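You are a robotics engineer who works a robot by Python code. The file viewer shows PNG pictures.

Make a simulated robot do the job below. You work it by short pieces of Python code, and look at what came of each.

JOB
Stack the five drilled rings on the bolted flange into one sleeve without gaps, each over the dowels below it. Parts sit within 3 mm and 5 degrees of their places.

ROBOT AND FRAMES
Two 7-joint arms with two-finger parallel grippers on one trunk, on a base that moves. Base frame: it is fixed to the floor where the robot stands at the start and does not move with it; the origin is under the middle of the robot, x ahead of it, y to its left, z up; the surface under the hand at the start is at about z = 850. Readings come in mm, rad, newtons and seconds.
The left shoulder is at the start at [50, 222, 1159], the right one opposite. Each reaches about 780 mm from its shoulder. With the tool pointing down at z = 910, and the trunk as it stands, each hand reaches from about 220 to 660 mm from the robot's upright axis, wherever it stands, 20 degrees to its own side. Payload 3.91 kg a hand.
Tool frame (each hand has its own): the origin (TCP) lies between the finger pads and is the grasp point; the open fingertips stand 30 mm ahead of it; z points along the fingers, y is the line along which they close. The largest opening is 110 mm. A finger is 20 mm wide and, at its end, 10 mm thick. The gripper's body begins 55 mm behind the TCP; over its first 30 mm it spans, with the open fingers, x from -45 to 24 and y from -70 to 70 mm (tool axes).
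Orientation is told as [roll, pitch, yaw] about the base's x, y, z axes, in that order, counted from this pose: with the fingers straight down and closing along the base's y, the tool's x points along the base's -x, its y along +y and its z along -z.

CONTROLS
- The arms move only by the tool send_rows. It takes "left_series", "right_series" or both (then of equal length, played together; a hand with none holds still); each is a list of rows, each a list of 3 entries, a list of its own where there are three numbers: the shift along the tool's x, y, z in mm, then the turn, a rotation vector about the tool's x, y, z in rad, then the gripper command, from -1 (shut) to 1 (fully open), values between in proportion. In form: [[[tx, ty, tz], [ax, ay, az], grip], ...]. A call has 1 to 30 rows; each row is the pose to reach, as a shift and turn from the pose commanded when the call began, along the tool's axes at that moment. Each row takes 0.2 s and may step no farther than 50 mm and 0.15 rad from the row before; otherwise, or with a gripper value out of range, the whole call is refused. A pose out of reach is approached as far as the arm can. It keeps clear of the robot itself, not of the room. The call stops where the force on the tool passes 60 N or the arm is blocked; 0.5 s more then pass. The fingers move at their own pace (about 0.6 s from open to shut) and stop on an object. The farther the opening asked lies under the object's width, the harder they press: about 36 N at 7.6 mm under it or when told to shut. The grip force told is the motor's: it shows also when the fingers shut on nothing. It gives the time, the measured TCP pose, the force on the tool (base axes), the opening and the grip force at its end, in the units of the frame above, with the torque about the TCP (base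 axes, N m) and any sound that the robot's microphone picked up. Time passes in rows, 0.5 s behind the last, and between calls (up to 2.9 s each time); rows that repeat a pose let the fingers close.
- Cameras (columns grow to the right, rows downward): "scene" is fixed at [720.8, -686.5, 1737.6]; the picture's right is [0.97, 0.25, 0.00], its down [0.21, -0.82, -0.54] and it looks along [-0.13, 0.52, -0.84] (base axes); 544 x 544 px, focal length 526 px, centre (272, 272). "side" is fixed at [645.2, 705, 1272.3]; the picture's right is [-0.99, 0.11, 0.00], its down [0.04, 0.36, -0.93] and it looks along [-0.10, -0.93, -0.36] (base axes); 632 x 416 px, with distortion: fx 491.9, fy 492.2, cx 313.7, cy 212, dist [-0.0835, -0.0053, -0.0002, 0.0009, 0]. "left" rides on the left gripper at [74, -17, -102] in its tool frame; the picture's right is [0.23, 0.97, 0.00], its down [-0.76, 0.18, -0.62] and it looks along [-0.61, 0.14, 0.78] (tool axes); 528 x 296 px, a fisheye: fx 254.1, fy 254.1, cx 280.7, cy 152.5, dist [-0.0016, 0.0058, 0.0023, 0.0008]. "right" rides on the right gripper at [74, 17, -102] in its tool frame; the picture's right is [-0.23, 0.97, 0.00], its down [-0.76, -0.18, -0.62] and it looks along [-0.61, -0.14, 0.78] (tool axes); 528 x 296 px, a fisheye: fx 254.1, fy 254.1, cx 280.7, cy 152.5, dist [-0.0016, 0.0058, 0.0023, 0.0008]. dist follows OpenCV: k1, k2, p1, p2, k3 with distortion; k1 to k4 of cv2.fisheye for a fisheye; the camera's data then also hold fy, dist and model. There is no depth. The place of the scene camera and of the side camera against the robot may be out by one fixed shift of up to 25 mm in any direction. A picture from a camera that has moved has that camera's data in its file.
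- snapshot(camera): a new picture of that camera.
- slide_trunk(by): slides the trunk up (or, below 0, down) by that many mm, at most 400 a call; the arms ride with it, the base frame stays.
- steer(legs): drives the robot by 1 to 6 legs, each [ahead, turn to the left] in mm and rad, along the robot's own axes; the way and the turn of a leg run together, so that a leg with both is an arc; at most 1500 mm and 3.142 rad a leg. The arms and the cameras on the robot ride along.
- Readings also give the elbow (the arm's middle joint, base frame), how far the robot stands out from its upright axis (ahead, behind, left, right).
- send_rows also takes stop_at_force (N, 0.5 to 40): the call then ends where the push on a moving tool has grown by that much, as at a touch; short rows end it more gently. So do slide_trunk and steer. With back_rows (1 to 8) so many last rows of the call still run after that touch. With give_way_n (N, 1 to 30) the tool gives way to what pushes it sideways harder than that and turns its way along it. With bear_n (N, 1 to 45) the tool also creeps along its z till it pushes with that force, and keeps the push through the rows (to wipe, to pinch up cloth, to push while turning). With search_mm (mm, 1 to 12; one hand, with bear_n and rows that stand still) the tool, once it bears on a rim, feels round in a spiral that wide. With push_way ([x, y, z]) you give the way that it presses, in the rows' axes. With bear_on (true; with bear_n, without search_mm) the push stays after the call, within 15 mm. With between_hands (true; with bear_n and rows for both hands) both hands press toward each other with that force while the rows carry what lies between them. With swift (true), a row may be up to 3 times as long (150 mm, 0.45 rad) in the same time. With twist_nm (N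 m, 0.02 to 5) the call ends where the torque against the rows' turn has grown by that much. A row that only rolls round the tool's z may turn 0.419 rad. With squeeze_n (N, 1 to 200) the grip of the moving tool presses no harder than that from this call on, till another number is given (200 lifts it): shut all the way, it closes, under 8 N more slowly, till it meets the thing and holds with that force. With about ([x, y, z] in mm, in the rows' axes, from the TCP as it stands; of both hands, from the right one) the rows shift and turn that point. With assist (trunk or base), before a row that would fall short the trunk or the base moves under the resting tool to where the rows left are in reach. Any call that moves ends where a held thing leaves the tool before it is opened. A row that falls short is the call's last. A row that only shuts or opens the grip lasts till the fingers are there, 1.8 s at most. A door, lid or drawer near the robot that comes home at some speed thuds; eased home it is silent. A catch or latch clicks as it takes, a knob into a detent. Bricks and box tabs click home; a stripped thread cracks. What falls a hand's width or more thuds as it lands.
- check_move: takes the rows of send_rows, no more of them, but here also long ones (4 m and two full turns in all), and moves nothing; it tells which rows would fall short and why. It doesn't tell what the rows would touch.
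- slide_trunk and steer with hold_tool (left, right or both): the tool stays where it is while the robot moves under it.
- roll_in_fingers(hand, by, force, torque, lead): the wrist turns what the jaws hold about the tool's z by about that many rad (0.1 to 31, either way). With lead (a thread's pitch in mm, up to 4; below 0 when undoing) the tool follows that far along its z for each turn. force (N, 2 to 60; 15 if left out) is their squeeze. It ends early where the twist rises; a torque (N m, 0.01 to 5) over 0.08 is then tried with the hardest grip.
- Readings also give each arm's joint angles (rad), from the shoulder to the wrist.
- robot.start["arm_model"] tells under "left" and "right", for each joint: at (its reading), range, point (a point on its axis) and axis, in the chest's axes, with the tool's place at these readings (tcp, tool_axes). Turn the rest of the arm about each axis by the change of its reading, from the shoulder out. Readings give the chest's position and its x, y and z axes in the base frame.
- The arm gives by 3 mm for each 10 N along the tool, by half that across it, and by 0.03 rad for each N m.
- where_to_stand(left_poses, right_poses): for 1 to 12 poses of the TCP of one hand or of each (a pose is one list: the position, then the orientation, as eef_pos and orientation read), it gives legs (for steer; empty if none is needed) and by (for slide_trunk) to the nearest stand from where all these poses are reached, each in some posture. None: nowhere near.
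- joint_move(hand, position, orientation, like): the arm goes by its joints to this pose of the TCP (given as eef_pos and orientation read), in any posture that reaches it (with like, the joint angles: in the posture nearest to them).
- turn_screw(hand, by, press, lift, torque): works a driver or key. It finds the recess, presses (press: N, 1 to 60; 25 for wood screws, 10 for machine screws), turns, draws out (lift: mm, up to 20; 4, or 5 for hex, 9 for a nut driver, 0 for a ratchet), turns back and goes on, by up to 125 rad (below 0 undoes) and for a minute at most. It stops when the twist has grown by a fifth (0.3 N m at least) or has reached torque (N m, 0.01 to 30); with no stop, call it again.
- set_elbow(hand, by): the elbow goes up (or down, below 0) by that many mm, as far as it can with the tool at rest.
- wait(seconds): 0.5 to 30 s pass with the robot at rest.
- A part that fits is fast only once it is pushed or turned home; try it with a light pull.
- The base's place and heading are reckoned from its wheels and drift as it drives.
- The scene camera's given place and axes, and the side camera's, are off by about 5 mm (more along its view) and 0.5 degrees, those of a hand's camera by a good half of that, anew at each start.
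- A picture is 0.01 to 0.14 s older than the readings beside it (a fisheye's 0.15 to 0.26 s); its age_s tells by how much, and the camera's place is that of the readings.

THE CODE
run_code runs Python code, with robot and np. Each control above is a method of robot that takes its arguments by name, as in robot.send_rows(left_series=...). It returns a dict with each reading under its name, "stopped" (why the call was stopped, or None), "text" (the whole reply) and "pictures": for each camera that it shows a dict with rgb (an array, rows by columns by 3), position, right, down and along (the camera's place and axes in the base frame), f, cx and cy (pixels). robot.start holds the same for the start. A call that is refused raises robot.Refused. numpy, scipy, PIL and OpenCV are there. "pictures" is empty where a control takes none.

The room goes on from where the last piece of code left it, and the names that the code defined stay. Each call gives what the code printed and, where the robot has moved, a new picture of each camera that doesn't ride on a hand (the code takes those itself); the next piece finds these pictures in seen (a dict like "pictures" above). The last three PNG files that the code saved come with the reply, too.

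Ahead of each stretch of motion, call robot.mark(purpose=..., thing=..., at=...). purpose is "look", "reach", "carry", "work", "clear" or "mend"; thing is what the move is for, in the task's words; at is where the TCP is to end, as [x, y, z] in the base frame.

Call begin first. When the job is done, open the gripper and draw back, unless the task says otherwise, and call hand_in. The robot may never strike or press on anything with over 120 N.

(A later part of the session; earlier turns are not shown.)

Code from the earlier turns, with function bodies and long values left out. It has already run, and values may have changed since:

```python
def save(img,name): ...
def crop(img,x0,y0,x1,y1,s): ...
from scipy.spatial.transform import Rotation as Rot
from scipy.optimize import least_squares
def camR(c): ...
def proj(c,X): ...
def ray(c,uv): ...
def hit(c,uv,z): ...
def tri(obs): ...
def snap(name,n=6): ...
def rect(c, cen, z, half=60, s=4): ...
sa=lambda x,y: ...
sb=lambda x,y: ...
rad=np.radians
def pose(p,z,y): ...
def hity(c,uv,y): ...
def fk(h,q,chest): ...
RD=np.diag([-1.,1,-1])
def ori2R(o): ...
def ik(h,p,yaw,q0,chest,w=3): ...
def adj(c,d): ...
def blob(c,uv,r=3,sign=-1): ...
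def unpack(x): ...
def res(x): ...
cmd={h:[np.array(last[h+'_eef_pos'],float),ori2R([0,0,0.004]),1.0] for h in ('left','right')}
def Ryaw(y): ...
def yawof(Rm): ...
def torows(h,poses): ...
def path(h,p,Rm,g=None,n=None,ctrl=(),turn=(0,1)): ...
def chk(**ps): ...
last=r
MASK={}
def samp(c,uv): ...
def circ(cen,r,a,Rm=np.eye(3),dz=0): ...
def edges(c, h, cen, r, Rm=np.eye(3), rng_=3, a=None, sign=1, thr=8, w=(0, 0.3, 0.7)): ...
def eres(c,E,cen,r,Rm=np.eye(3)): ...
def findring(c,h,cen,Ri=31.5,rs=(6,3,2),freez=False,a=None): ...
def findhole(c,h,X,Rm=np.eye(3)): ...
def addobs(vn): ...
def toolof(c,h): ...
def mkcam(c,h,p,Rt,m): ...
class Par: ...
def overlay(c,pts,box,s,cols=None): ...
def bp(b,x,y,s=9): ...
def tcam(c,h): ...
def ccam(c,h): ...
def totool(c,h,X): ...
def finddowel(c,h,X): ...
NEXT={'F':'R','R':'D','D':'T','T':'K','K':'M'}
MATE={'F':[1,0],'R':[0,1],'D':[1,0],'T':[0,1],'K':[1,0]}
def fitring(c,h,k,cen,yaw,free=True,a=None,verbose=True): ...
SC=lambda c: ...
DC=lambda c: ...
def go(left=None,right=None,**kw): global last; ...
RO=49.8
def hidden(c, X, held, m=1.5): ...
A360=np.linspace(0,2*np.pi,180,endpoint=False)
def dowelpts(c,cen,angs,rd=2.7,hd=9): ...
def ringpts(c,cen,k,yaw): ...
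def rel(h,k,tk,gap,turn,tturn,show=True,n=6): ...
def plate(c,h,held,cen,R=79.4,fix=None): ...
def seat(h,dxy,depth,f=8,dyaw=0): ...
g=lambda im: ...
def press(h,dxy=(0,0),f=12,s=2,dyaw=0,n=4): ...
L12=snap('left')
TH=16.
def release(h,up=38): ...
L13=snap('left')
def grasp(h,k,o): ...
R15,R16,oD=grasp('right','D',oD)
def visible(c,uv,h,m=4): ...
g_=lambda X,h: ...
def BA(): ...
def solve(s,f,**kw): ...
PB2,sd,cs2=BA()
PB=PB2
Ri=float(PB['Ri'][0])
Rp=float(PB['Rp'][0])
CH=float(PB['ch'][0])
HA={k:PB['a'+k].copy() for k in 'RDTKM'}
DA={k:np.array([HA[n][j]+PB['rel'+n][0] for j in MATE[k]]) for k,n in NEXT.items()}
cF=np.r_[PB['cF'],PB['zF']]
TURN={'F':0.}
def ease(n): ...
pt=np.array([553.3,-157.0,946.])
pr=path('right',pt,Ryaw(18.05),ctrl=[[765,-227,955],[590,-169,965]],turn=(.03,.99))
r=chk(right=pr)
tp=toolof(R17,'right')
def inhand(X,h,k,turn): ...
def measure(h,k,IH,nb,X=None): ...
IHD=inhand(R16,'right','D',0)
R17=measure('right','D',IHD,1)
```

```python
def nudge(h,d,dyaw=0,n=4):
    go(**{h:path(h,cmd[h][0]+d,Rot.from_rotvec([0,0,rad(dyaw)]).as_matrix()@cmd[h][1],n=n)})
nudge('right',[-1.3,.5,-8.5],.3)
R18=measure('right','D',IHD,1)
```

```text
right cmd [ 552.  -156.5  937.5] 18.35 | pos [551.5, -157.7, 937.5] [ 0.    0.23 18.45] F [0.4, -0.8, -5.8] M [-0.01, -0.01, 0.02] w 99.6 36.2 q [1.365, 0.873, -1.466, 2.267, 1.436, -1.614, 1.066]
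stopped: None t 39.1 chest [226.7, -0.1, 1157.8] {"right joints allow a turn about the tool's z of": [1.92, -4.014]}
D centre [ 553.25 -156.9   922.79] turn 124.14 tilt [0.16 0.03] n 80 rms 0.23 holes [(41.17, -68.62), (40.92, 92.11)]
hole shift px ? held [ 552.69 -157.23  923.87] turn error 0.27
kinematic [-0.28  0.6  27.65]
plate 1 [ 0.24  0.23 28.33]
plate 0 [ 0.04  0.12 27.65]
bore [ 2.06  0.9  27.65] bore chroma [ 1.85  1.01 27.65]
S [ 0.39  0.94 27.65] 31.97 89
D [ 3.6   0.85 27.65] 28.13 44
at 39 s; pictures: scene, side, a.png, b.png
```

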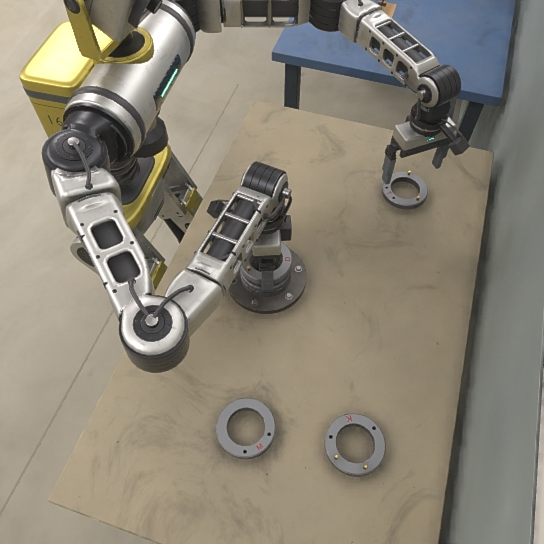

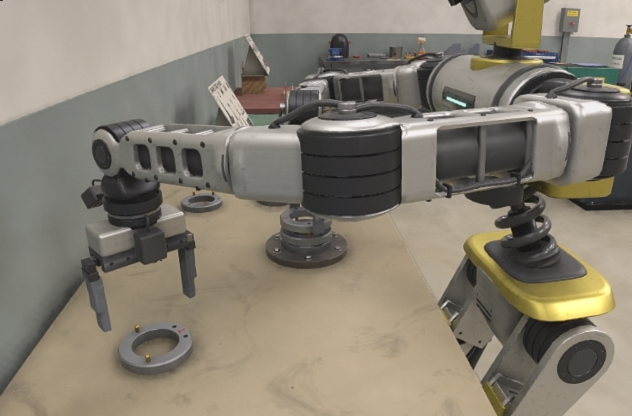

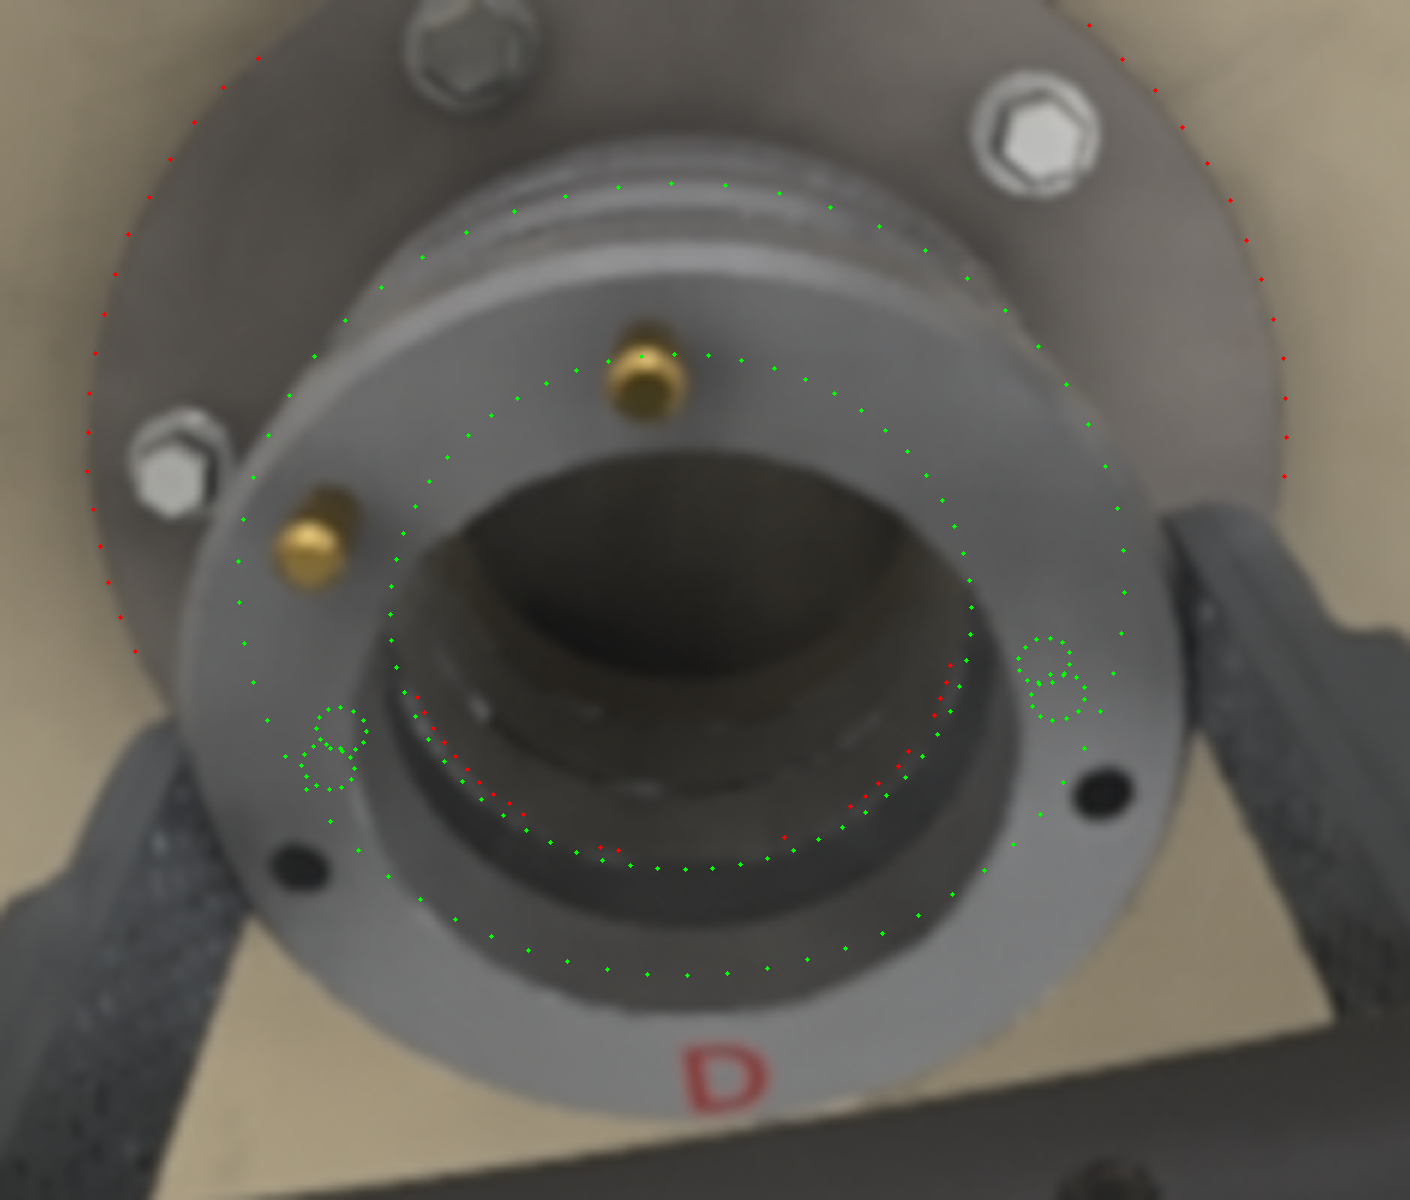

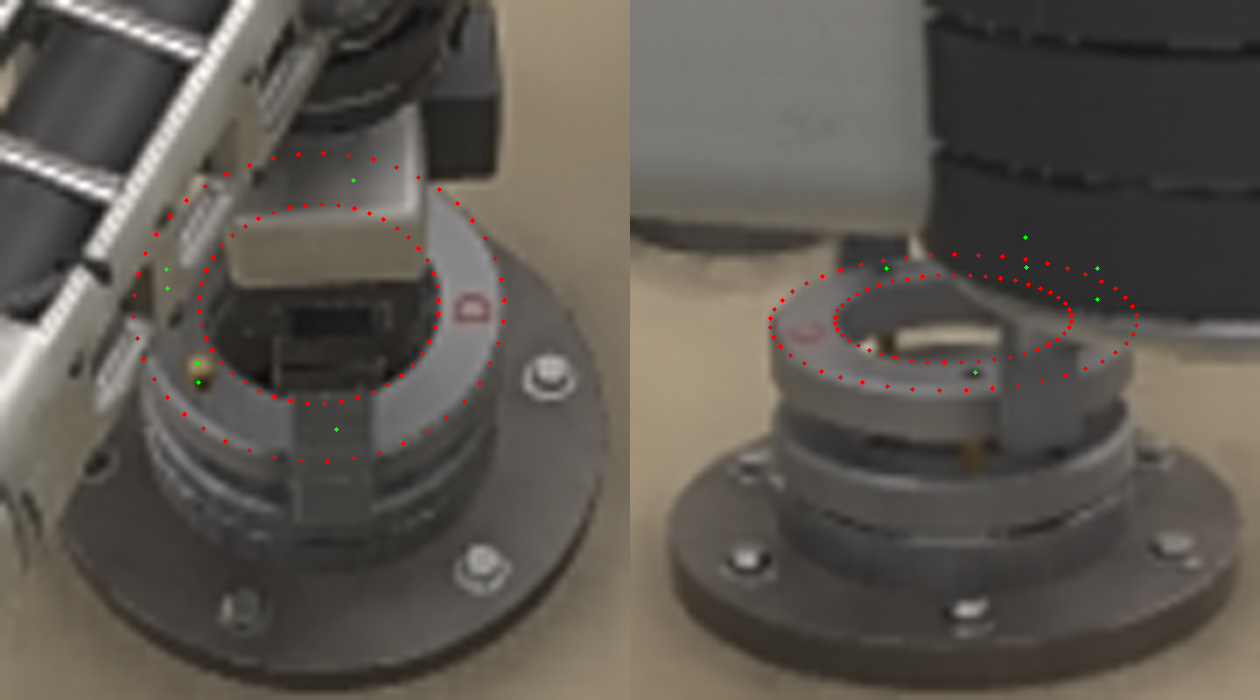

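```python
def press(h,dxy=(0,0),f=12,s=2,dyaw=0,n=4):
    p0,Rc,g=cmd[h]; z0=last[h+'_eef_pos'][2]; Rn=Rot.from_rotvec([0,0,rad(dyaw)]).as_matrix()@Rc
    r=go(**{h:[(p0+[dxy[0],dxy[1],0],Rn,g)]*n},bear_n=f,search_mm=s); print('sank',round(z0-r[h+'_eef_pos'][2],1)); return r
robot.mark(purpose='work',thing='drilled ring D',at=[553,-158,926])
press('right',(-.1,-.3))
R19=measure('right','D',IHD,1)
```

```text
right cmd [ 552.3 -159.5  926.7] 18.62 | pos [552.3, -159.5, 926.7] [ 0.17  0.06 18.62] F [-0.1, 3.7, -3.1] M [-0.02, -0.05, -0.04] w 99.6 35.8 q [1.326, 0.881, -1.471, 2.265, 1.396, -1.6, 1.054]
stopped: stopped in row 4 (right hand): it sank and bears again, or is held from two sides; the commanded pose is now the measured one t 48.5 chest [226.5, 0.3, 1157.6] {'left_mean force': [-0.08, 0.03, -0.05], 'right_mean force': [-0.8, 0.08, 1.74], "right joints allow a turn about the tool's z of": [1.92, -4.014], 'the right tool went since the first touch': [-0.4, -1.1, -0.1], 'stopped in row 4 (right hand)': 'it sank and bears again, or is held from two sides; the commanded pose is now the measured one'}
sank 10.8
D centre [ 554.08 -158.43  912.51] turn 124.19 tilt [ 0.33 -0.19] n 80 rms 0.24 holes [(41.18, -68.37), (41.09, 91.79)]
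hole shift px ? held [ 553.63 -158.81  913.41] turn error 0.44
kinematic [ 0.66 -0.98 17.2 ]
plate 1 [ 0.5  -1.72 15.92]
plate 0 [ 0.92 -1.44 17.2 ]
bore [-58.6   29.39  17.2 ] bore chroma [ 0.66 -0.98 17.2 ]
S [ 0.23 -1.01 17.2 ] 31.98 105
D [ 0.69  2.7  17.2 ] 30.93 78
at 49 s; pictures: scene, side, a.png, b.png
```

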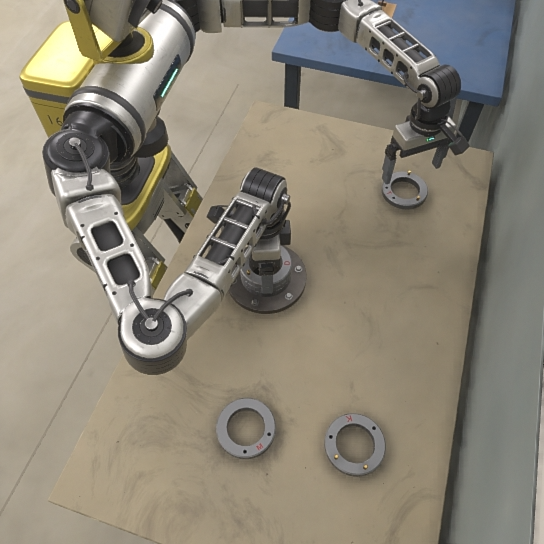

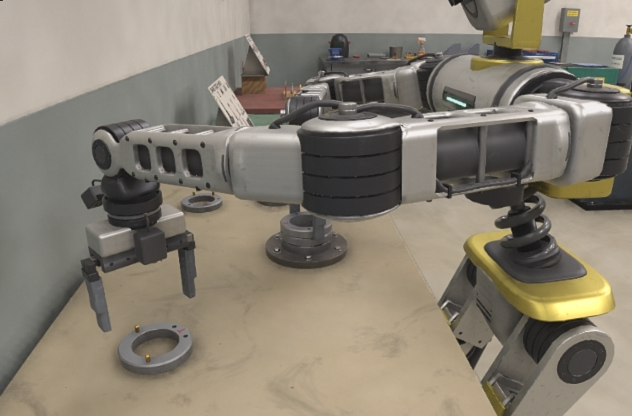

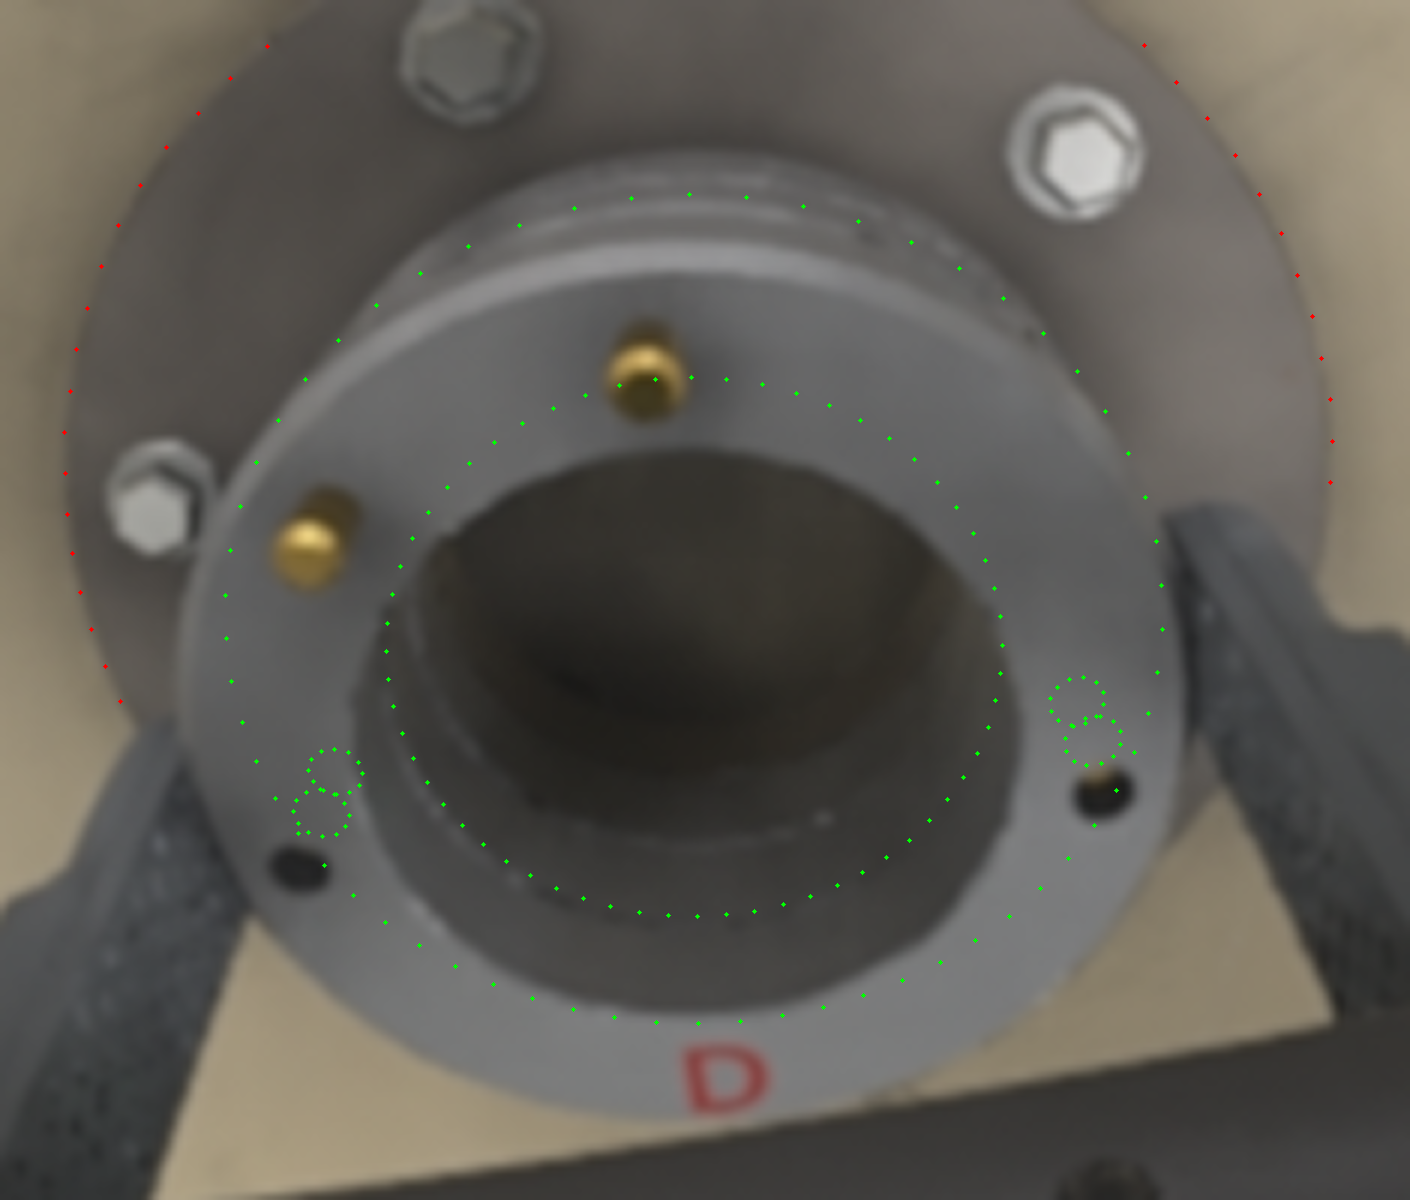

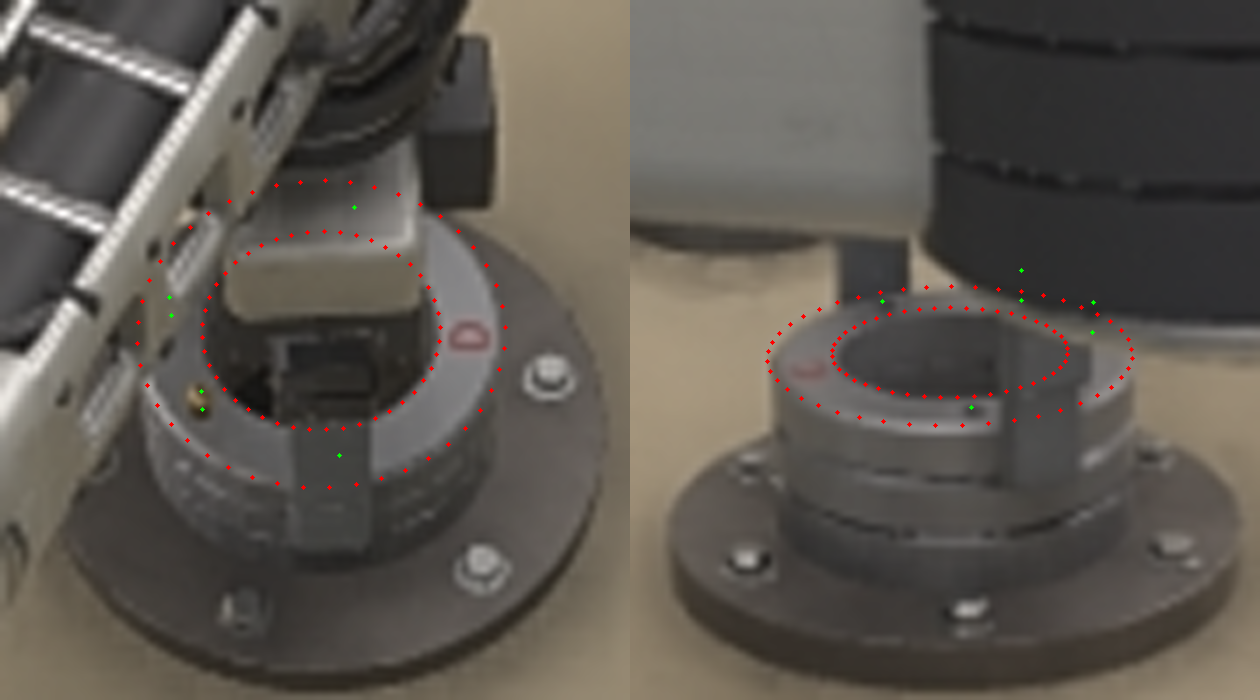

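```python
p0,Rc,g=cmd['right']; p1=p0+[-.3,1.7,-.5]; Rn=Ryaw(18.35)
robot.mark(purpose='clear',thing='drilled ring D',at=(p1+[0,0,38]).round().tolist())
go(right=[(p1,Rn,-1.),(p1,Rn,-.95),(p1,Rn,1.)]+[(p1+[0,0,38*s],Rn,1.) for s in (.2,.6,.95,1)])
R20=snap('right'); c=g_(R20,'right'); o=fitring(c,'right','D',cF+[0,0,32],124); print('vs nominal',o[0]-cF,'vs plate',o[0]-plate(c,'right',o[0],cF,79.45))
o2=fitring(ccam(R20,'right'),'right','D',cF+[0,0,32],124)
save(overlay(R20,[o[2][::3,1:3],o[3],dowelpts(c,o[0],DA['D']+o[1],3,8)],(165,0,400,200),5),'a.png')
print('K dowel seat',(DA['T']+TURN['T']),'M',DA['K']+TURN['K'])
pr=path('right',[780.5,-434.5,935],Ryaw(26),ctrl=[[600,-215,995],[770,-422,985]]); print(len(pr))
chk(right=pr+[(np.array([780.5,-434.5,880]),Ryaw(26),1),(np.array([740,-380,990]),Ryaw(0),1),(np.array([553,-158,980]),Ryaw(-74),1),(np.array([553,-158,955]),Ryaw(-74),1)])
```

```text
right cmd [ 552.  -157.8  964.2] 18.35 | pos [551.5, -158.0, 963.6] [ 0.17  0.06 18.62] F [0.9, 0.1, -0.2] M [-0.02, 0.0, 0.01] w 109.8 0.1 q [1.398, 0.873, -1.4, 2.278, 1.511, -1.67, 1.072]
stopped: None t 50.4 chest [226.4, 0.1, 1157.8] {"right joints allow a turn about the tool's z of": [1.92, -4.014]}
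D centre [ 552.75 -160.08  914.4 ] turn 124.08 tilt [0.04 0.23] n 85 rms 0.24 holes [(41.05, -68.03), (41.0, 91.61)]
vs nominal [-0.2265167  -2.24596671 34.1887626 ] vs plate [ 0.74107913 -1.10476506 31.27920617]
D centre [ 551.91 -158.78  914.45] turn 123.78 tilt [0.05 0.24] n 85 rms 0.25 holes [(41.05, -68.33), (41.01, 91.29)]
K dowel seat [ 81.3990222  -48.70106132] M [-229.39278905 -157.519269  ]
16
every row is in reach
at 50 s; pictures: scene, side, a.png
```

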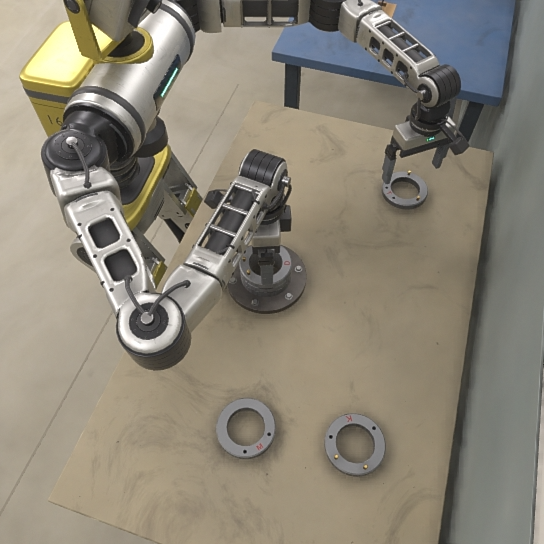

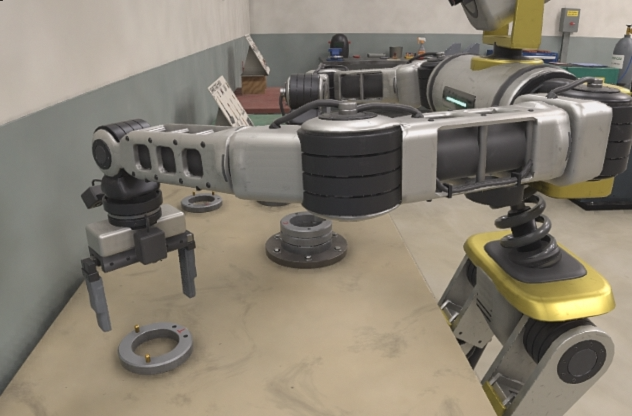

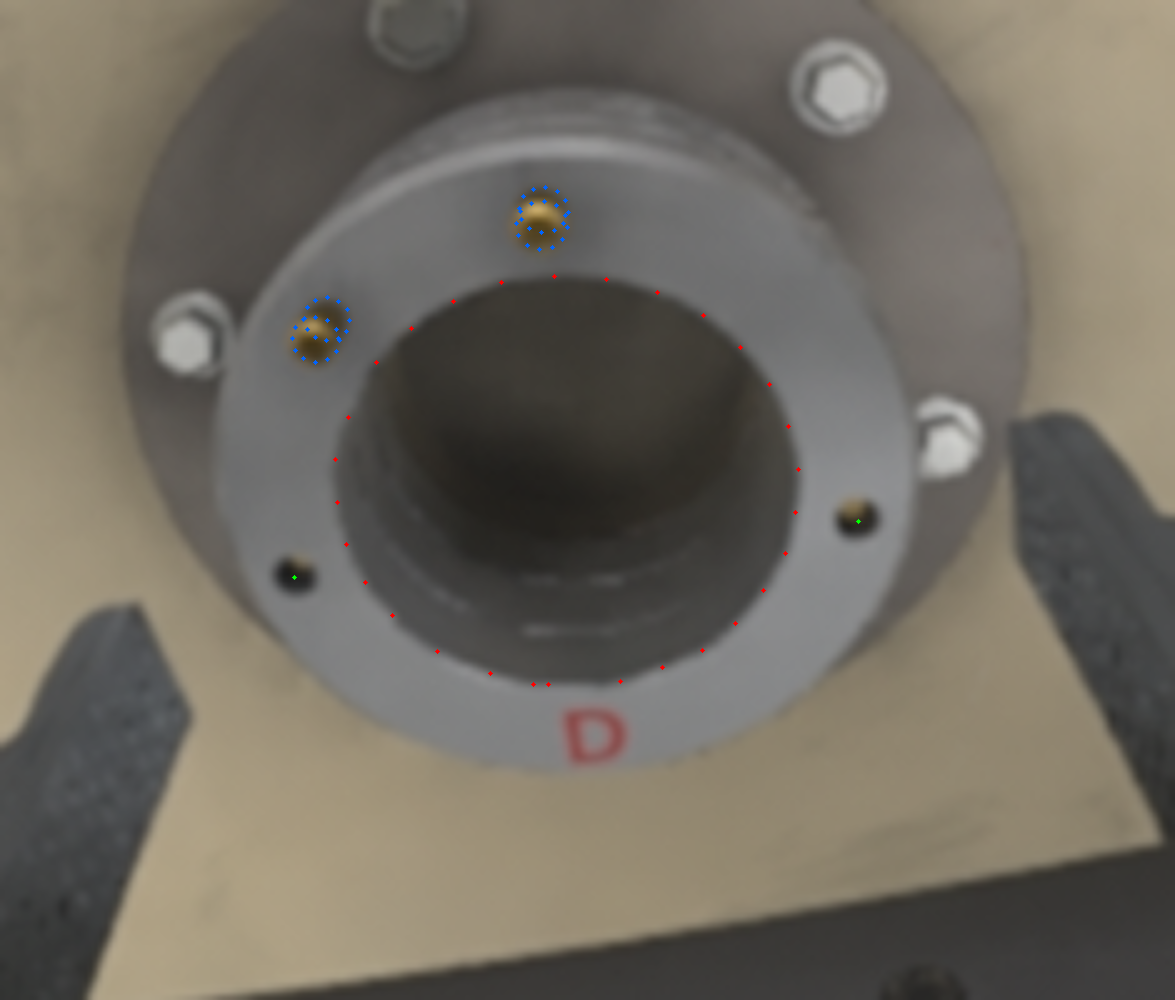

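```python
def shut(h,k,o):
    Rg=cmd[h][1]
    X=snap(h); o=fitring(ccam(X,h),h,k,o[0],o[1]); d=o[0]+[0,0,15.2]-cmd[h][0]; print('left to go',d.round(2))
    assert np.abs(d).max()<4
    pg=cmd[h][0]+d; rows=[(pg,Rg,1.),(pg,Rg,.95)] if np.abs(d).max()>1.2 else []
    if not rows: pg=cmd[h][0]
    go(**{h:rows+[(pg,Rg,-1.)]})
    X2=snap(h,10); IH=inhand(X2,h,k,0); print('in hand',IH[:2])
    c=ccam(X2,h); o=fitring(c,h,k,pg-[0,0,15],o[1]); save(overlay(X2,[o[2][::3,1:3],o[3]]+([dowelpts(c,o[0],DA[k]+o[1],3,8)] if k in DA else []),(165,0,400,200),6),'a.png')
    return X2,IH,o
L20=snap('left'); oT=fitring(ccam(L20,'left'),'left','T',[787,140,865.7],.8)
pr=path('right',[780.5,-434.5,935],Ryaw(26),n=14,ctrl=[[620,-240,990],[755,-403,975]])
pg=oT[0]+[0,0,15.4]; pl=path('left',pg,cmd['left'][1],n=14,ctrl=[[pg[0],pg[1],930]])
robot.mark(purpose='reach',thing='drilled ring T',at=[789,138,882])
go(left=pl,right=pr)
L21,IHT,oT=shut('left','T',oT)
S21=snap('scene',10); D21=snap('side',10)
o=findring(SC(S21),'S',cF+[0,0,32-CH],Ri,rs=(2,1.5)); print('D by scene',o[0]-cF,o[1],len(o[2]))
save(np.hstack([crop(S21['rgb'],220,215,310,315,7),crop(D21['rgb'],260,170,350,270,7)]),'b.png')
```

```text
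T centre [787.56 139.87 866.79] turn 0.65 tilt [0.03 0.07] n 90 rms 0.21 holes [(40.74, -164.58), (40.89, -119.63)]
left cmd [787.6 139.9 882.2] 127.0 | pos [788.2, 139.0, 881.8] [ -0.06   0.23 126.45] F [0.5, 0.4, -0.2] M [0.0, 0.01, -0.02] w 110.0 0.0 q [1.457, 0.349, -1.676, 1.047, -1.592, 1.391, -0.234]
right cmd [ 780.5 -434.5  935. ] 26.0 | pos [779.8, -434.1, 933.6] [ 0.17  0.   25.73] F [0.2, 0.7, 1.0] M [0.0, 0.0, 0.02] w 109.8 0.0 q [1.414, 0.829, -1.372, 0.876, 1.442, -1.564, -0.408]
stopped: None t 53.5 chest [227.7, -0.3, 1157.8] {"left joints allow a turn about the tool's z of": [2.618, -3.142], "right joints allow a turn about the tool's z of": [3.316, -2.443]}
T centre [787.14 139.51 866.02] turn 0.45 tilt [0.48 0.12] n 82 rms 0.27 holes [(40.63, -164.64), (40.8, -119.62)]
left to go [-0.42 -0.36 -0.97]
left cmd [787.6 139.9 882.2] 127.0 | pos [787.9, 138.8, 881.8] [ -0.06   0.23 126.45] F [-0.5, -0.3, -1.0] M [0.01, -0.02, 0.01] w 99.4 35.4 q [1.457, 0.349, -1.676, 1.047, -1.592, 1.391, -0.234]
stopped: None t 54.6 chest [227.6, -0.3, 1157.8] {'left_mean force': [-0.09, -0.32, 0.21], 'right_mean force': [0.02, 0.1, -0.23], "left joints allow a turn about the tool's z of": [2.618, -3.142]}
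T centre [789.63 138.49 866.65] turn 0.05 tilt [0.19 0.  ] n 86 rms 0.26 holes [(40.55, -164.96), (40.83, -120.13)]
in hand (array([-0.00424927, -0.07711974, 15.68115109]), np.float64(-126.27796567073001))
T centre [787.66 139.89 866.59] turn 0.72 tilt [0.27 0.06] n 86 rms 0.26 holes [(40.57, -164.34), (40.8, -119.43)]
D by scene [ 0.08783231 -0.71040256 31.31249345] 31.702939971427657 90
at 55 s; pictures: scene, side, a.png, b.png
```

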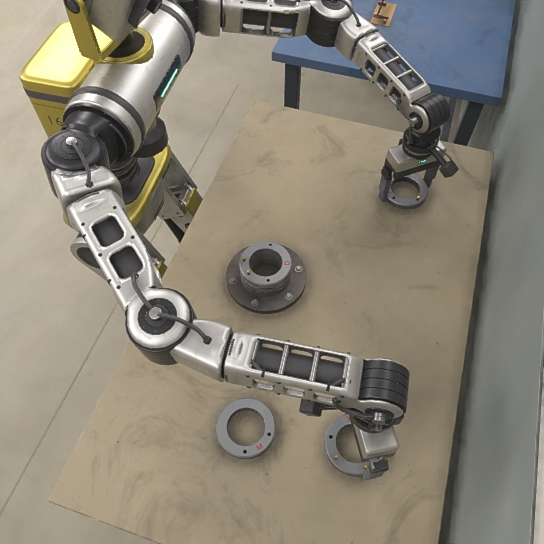

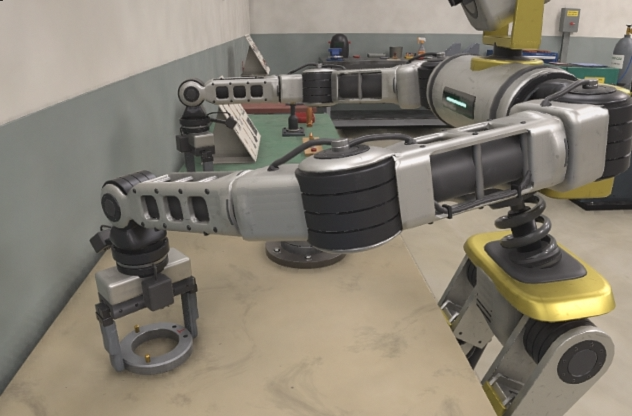

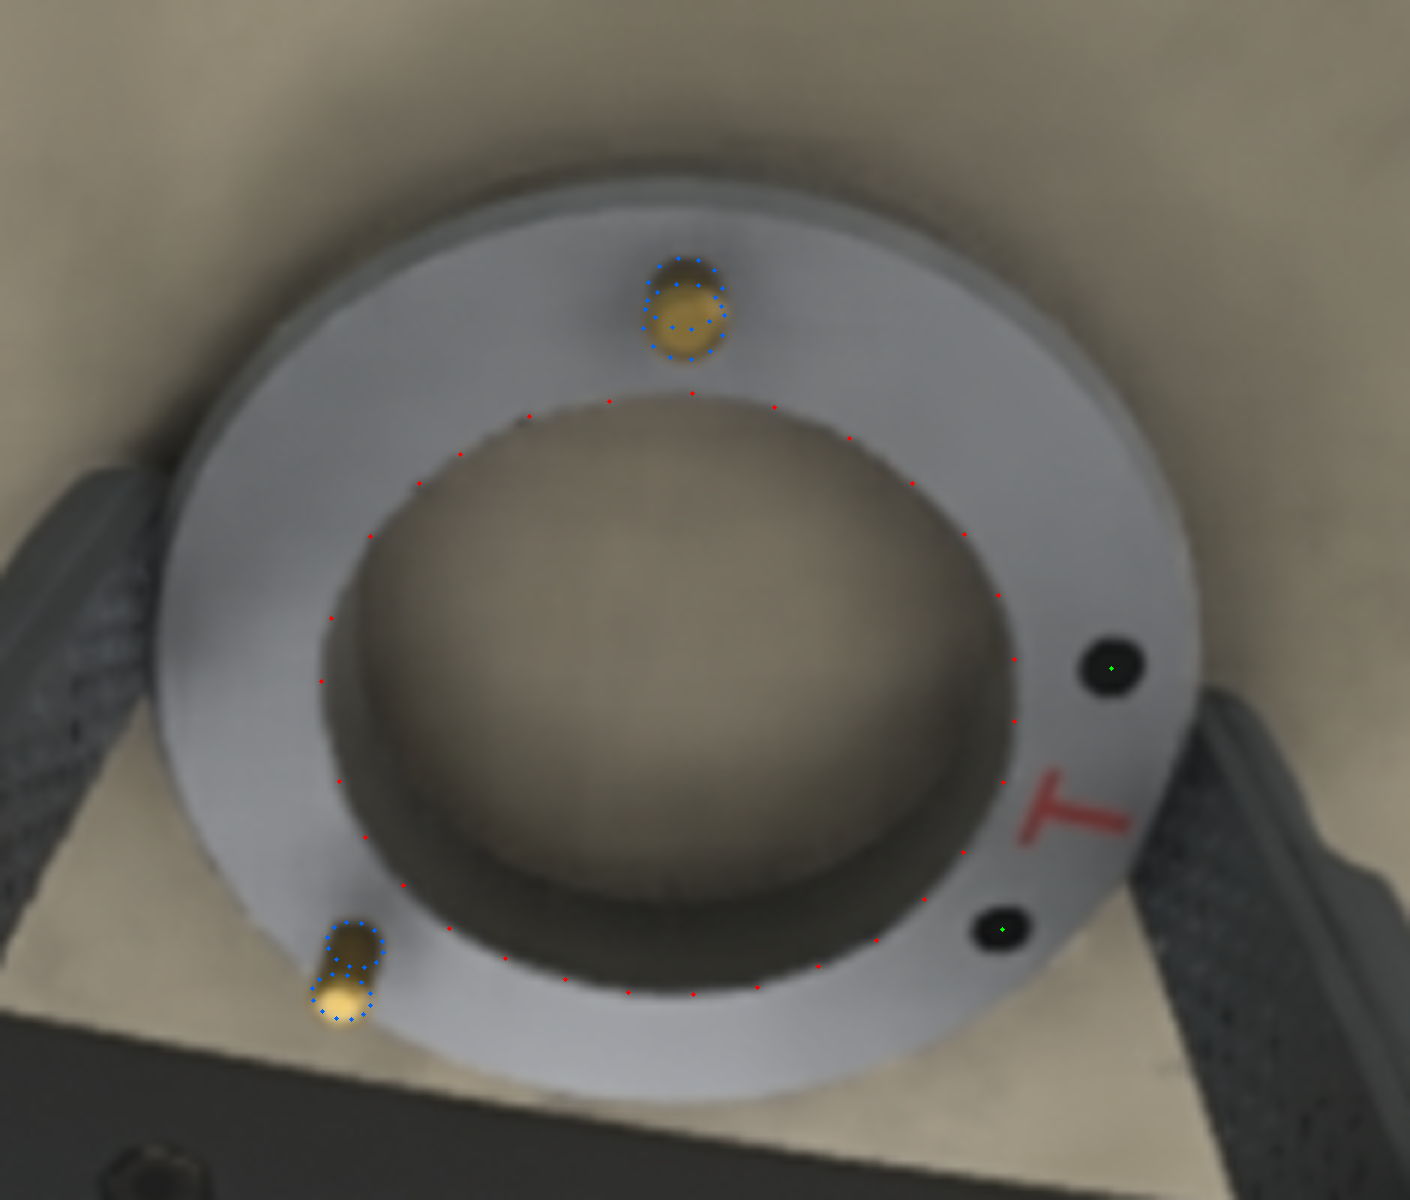

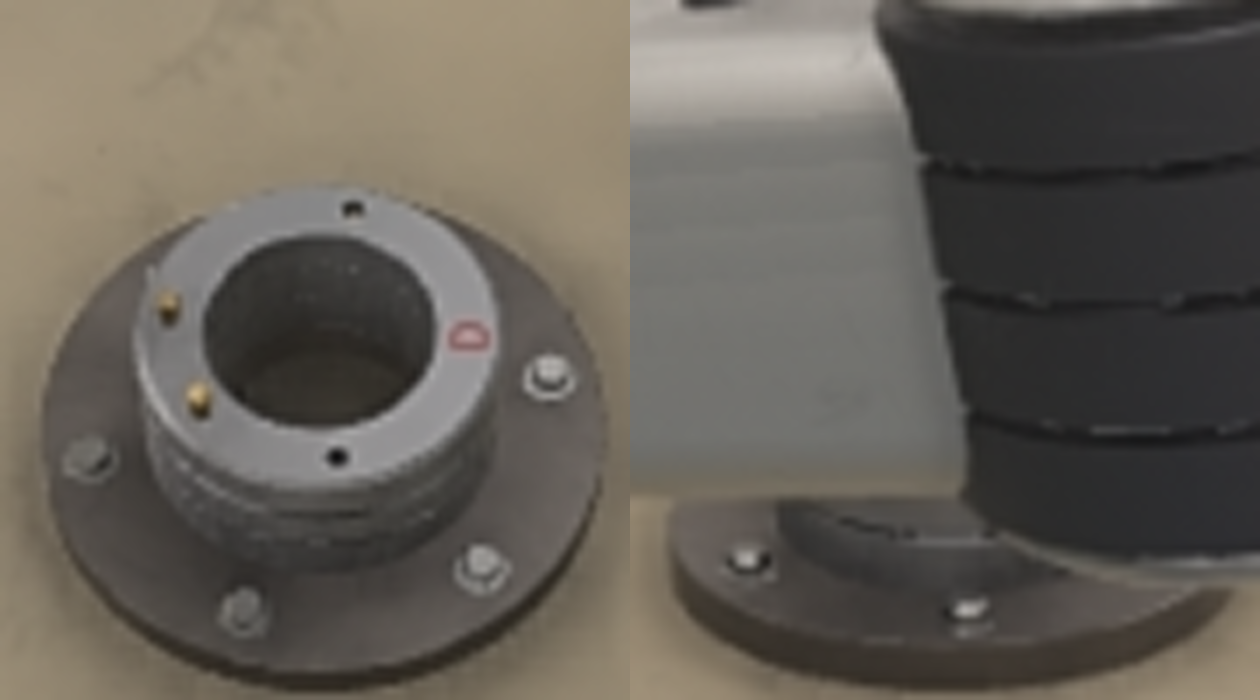

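```python
pt=np.array([552.4,-158.7,961.5])
pl=path('left',pt,Ryaw(121.0),n=20,ctrl=[[780,130,950],[580,-124,985]]); print([x[0].round().tolist() for x in pl]); r=chk(left=pl)
assert 'fall short' not in r['text']
robot.mark(purpose='carry',thing='drilled ring T',at=[553,-158,944])
go(left=pl)
L22=measure('left','T',IHT,2)
```

```text
[[786.0, 138.0, 889.0], [782.0, 133.0, 898.0], [775.0, 124.0, 908.0], [763.0, 108.0, 919.0], [747.0, 88.0, 929.0], [729.0, 65.0, 938.0], [709.0, 39.0, 947.0], [687.0, 12.0, 953.0], [665.0, -16.0, 959.0], [643.0, -43.0, 964.0], [622.0, -70.0, 967.0], [603.0, -95.0, 968.0], [585.0, -117.0, 969.0], [572.0, -134.0, 968.0], [563.0, -145.0, 966.0], [558.0, -152.0, 965.0], [555.0, -156.0, 963.0], [553.0, -158.0, 962.0], [553.0, -159.0, 962.0], [552.0, -159.0, 962.0]]
every row is in reach
left cmd [ 552.4 -158.7  961.5] 121.0 | pos [552.6, -157.0, 959.9] [  0.06   0.11 120.84] F [-0.3, 0.7, -5.1] M [-0.02, 0.0, 0.0] w 99.4 35.9 q [1.592, -0.246, -1.611, 1.428, -1.546, 1.525, 0.634]
stopped: None t 58.9 chest [227.9, -0.4, 1157.8] {"left joints allow a turn about the tool's z of": [3.491, -2.443]}
T centre [ 551.45 -157.36  946.16] turn -5.77 tilt [ 0.31 -0.19] n 85 rms 0.26 holes [(40.68, -170.87), (40.84, -125.81)]
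hole shift px [[0.01, 0.11], [0.03, 0.01]] held [ 551.6  -157.39  946.31] turn error 0.01
kinematic [-1.38  0.44 34.09]
plate 1 [ 0.12  0.89 32.29]
plate 0 [-0.25  1.52 34.09]
bore [ 1.67  0.92 34.09] bore chroma [ 0.33  1.83 34.09]
S [ 0.03  0.27 34.09] 31.84 126
D [ 0.01  3.89 34.09] 30.94 101
at 59 s; pictures: scene, side, a.png, b.png
```

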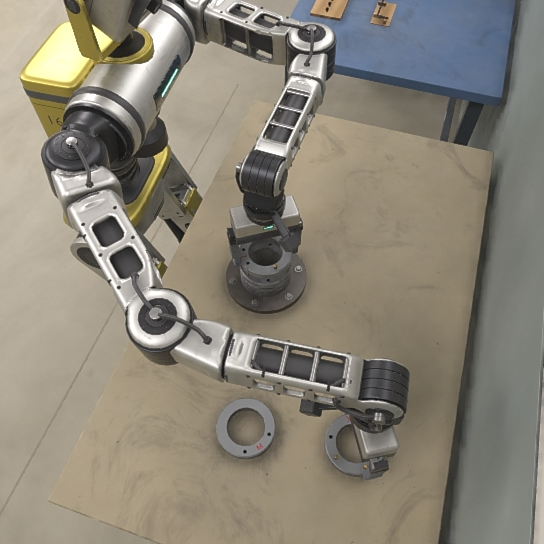

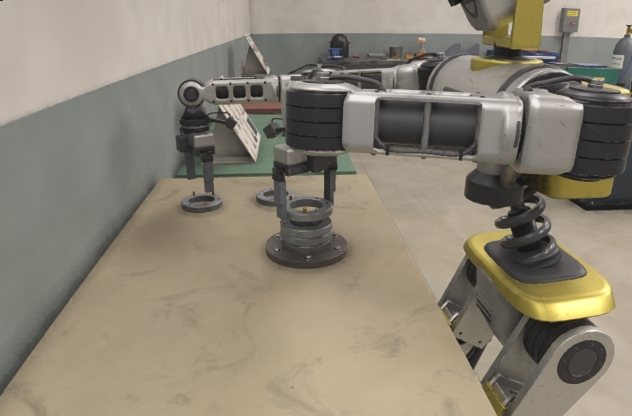

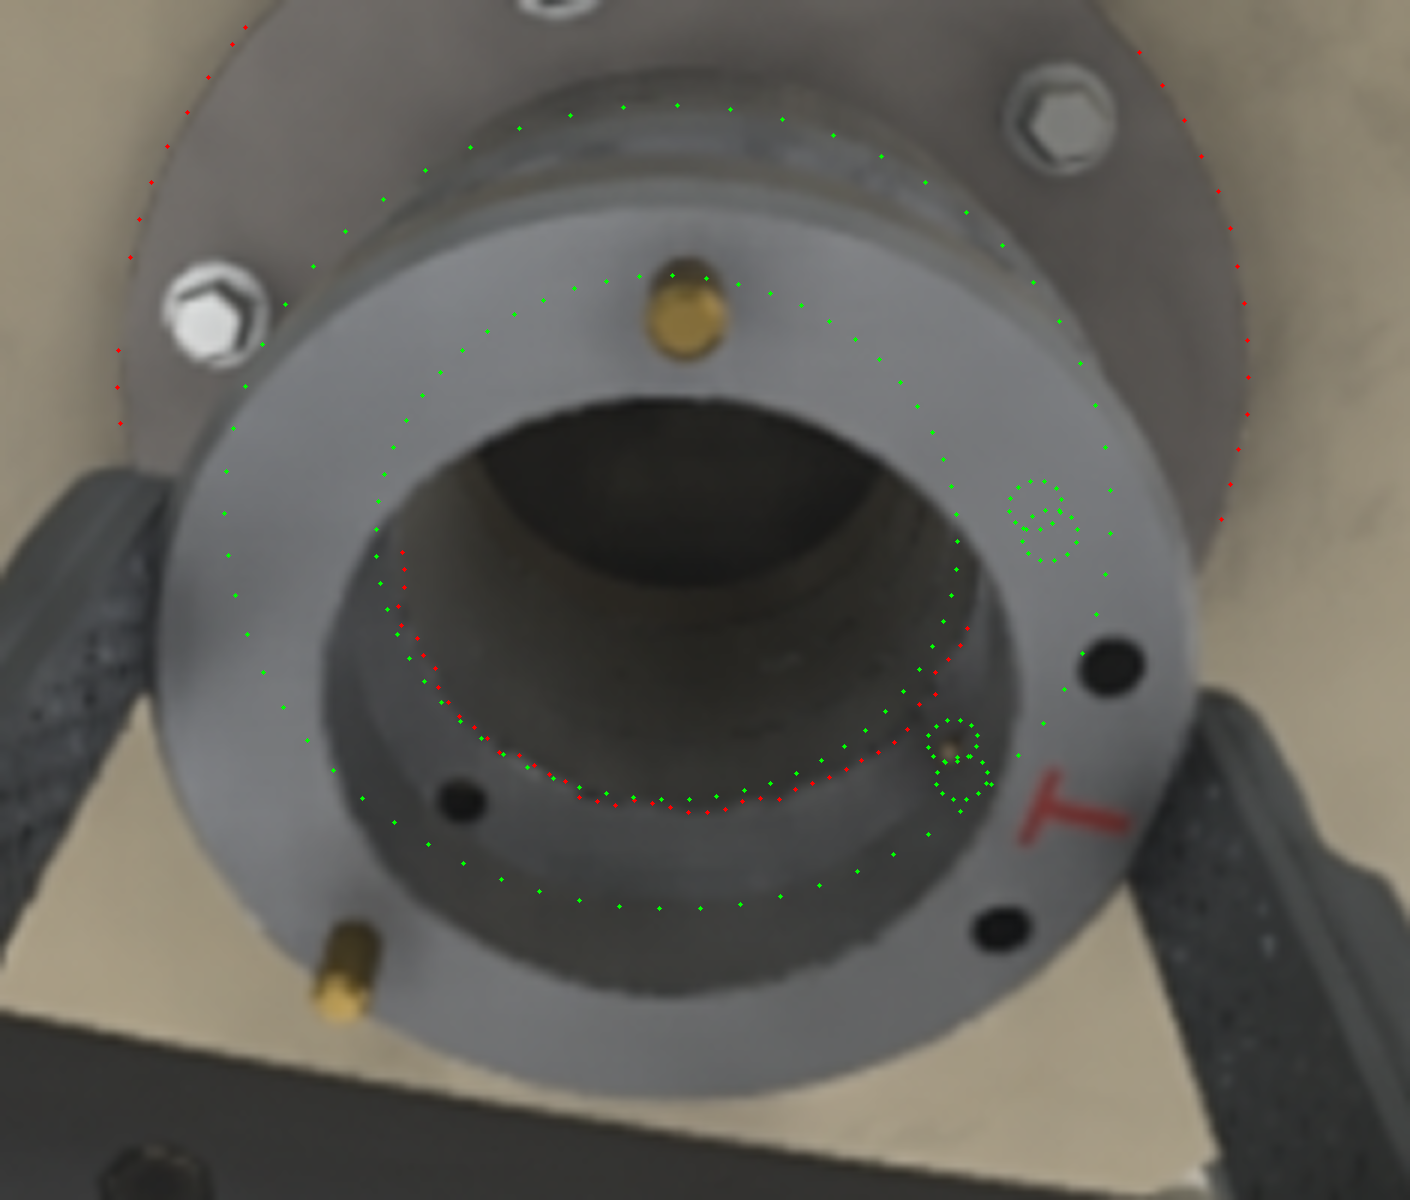

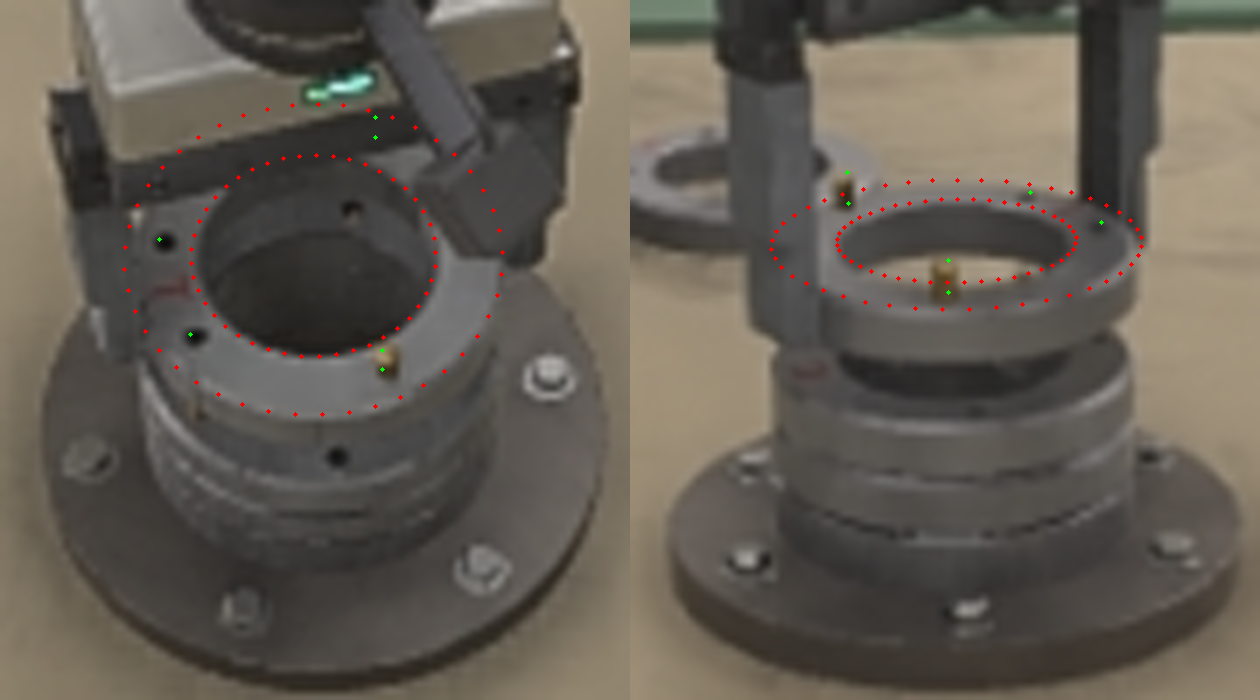

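```python
nudge('left',[0,-1.5,-5.5],0,n=3)
L23=measure('left','T',IHT,2)
c=g_(L23,'left'); tp,tR=toolof(L23,'left'); Hc=tp+tR@IHT[0]
for gap in (26.5,27.5):
    X=circ(Hc-[0,0,gap],Rp,rad(HA['D'][1]+124.05))[0]; u=blob(L23,proj(c,X),5); print(gap,'by D hole',X-hit(c,u,X[2]))
```

```text
left cmd [ 552.4 -160.2  956. ] 121.0 | pos [551.6, -159.1, 956.3] [  0.06   0.11 120.84] F [0.1, 1.0, -6.4] M [0.0, 0.04, -0.05] w 99.4 35.8 q [1.583, -0.251, -1.62, 1.422, -1.553, 1.518, 0.635]
stopped: None t 59.6 chest [227.9, -0.5, 1157.8] {"left joints allow a turn about the tool's z of": [3.491, -2.443]}
T centre [ 551.13 -157.48  940.95] turn -5.78 tilt [ 0.44 -0.28] n 83 rms 0.29 holes [(40.63, -170.81), (40.83, -125.75)]
hole shift px [[-0.03, 0.1], [0.01, 0.0]] held [ 551.32 -157.53  941.24] turn error 0.05
kinematic [-1.65  0.3  29.03]
plate 1 [-1.28  0.06 28.88]
plate 0 [-1.32  0.11 29.03]
bore [-1.01  1.62 29.03] bore chroma [-1.21  2.29 29.03]
S [-0.36 -0.45 29.03] 32.07 118
D [-0.45  1.32 29.03] 31.58 101
26.5 by D hole [-0.15039776 -2.70428928  0.        ]
27.5 by D hole [-1.46652684 -5.34717848  0.        ]
at 60 s; pictures: scene, side, a.png, b.png
```

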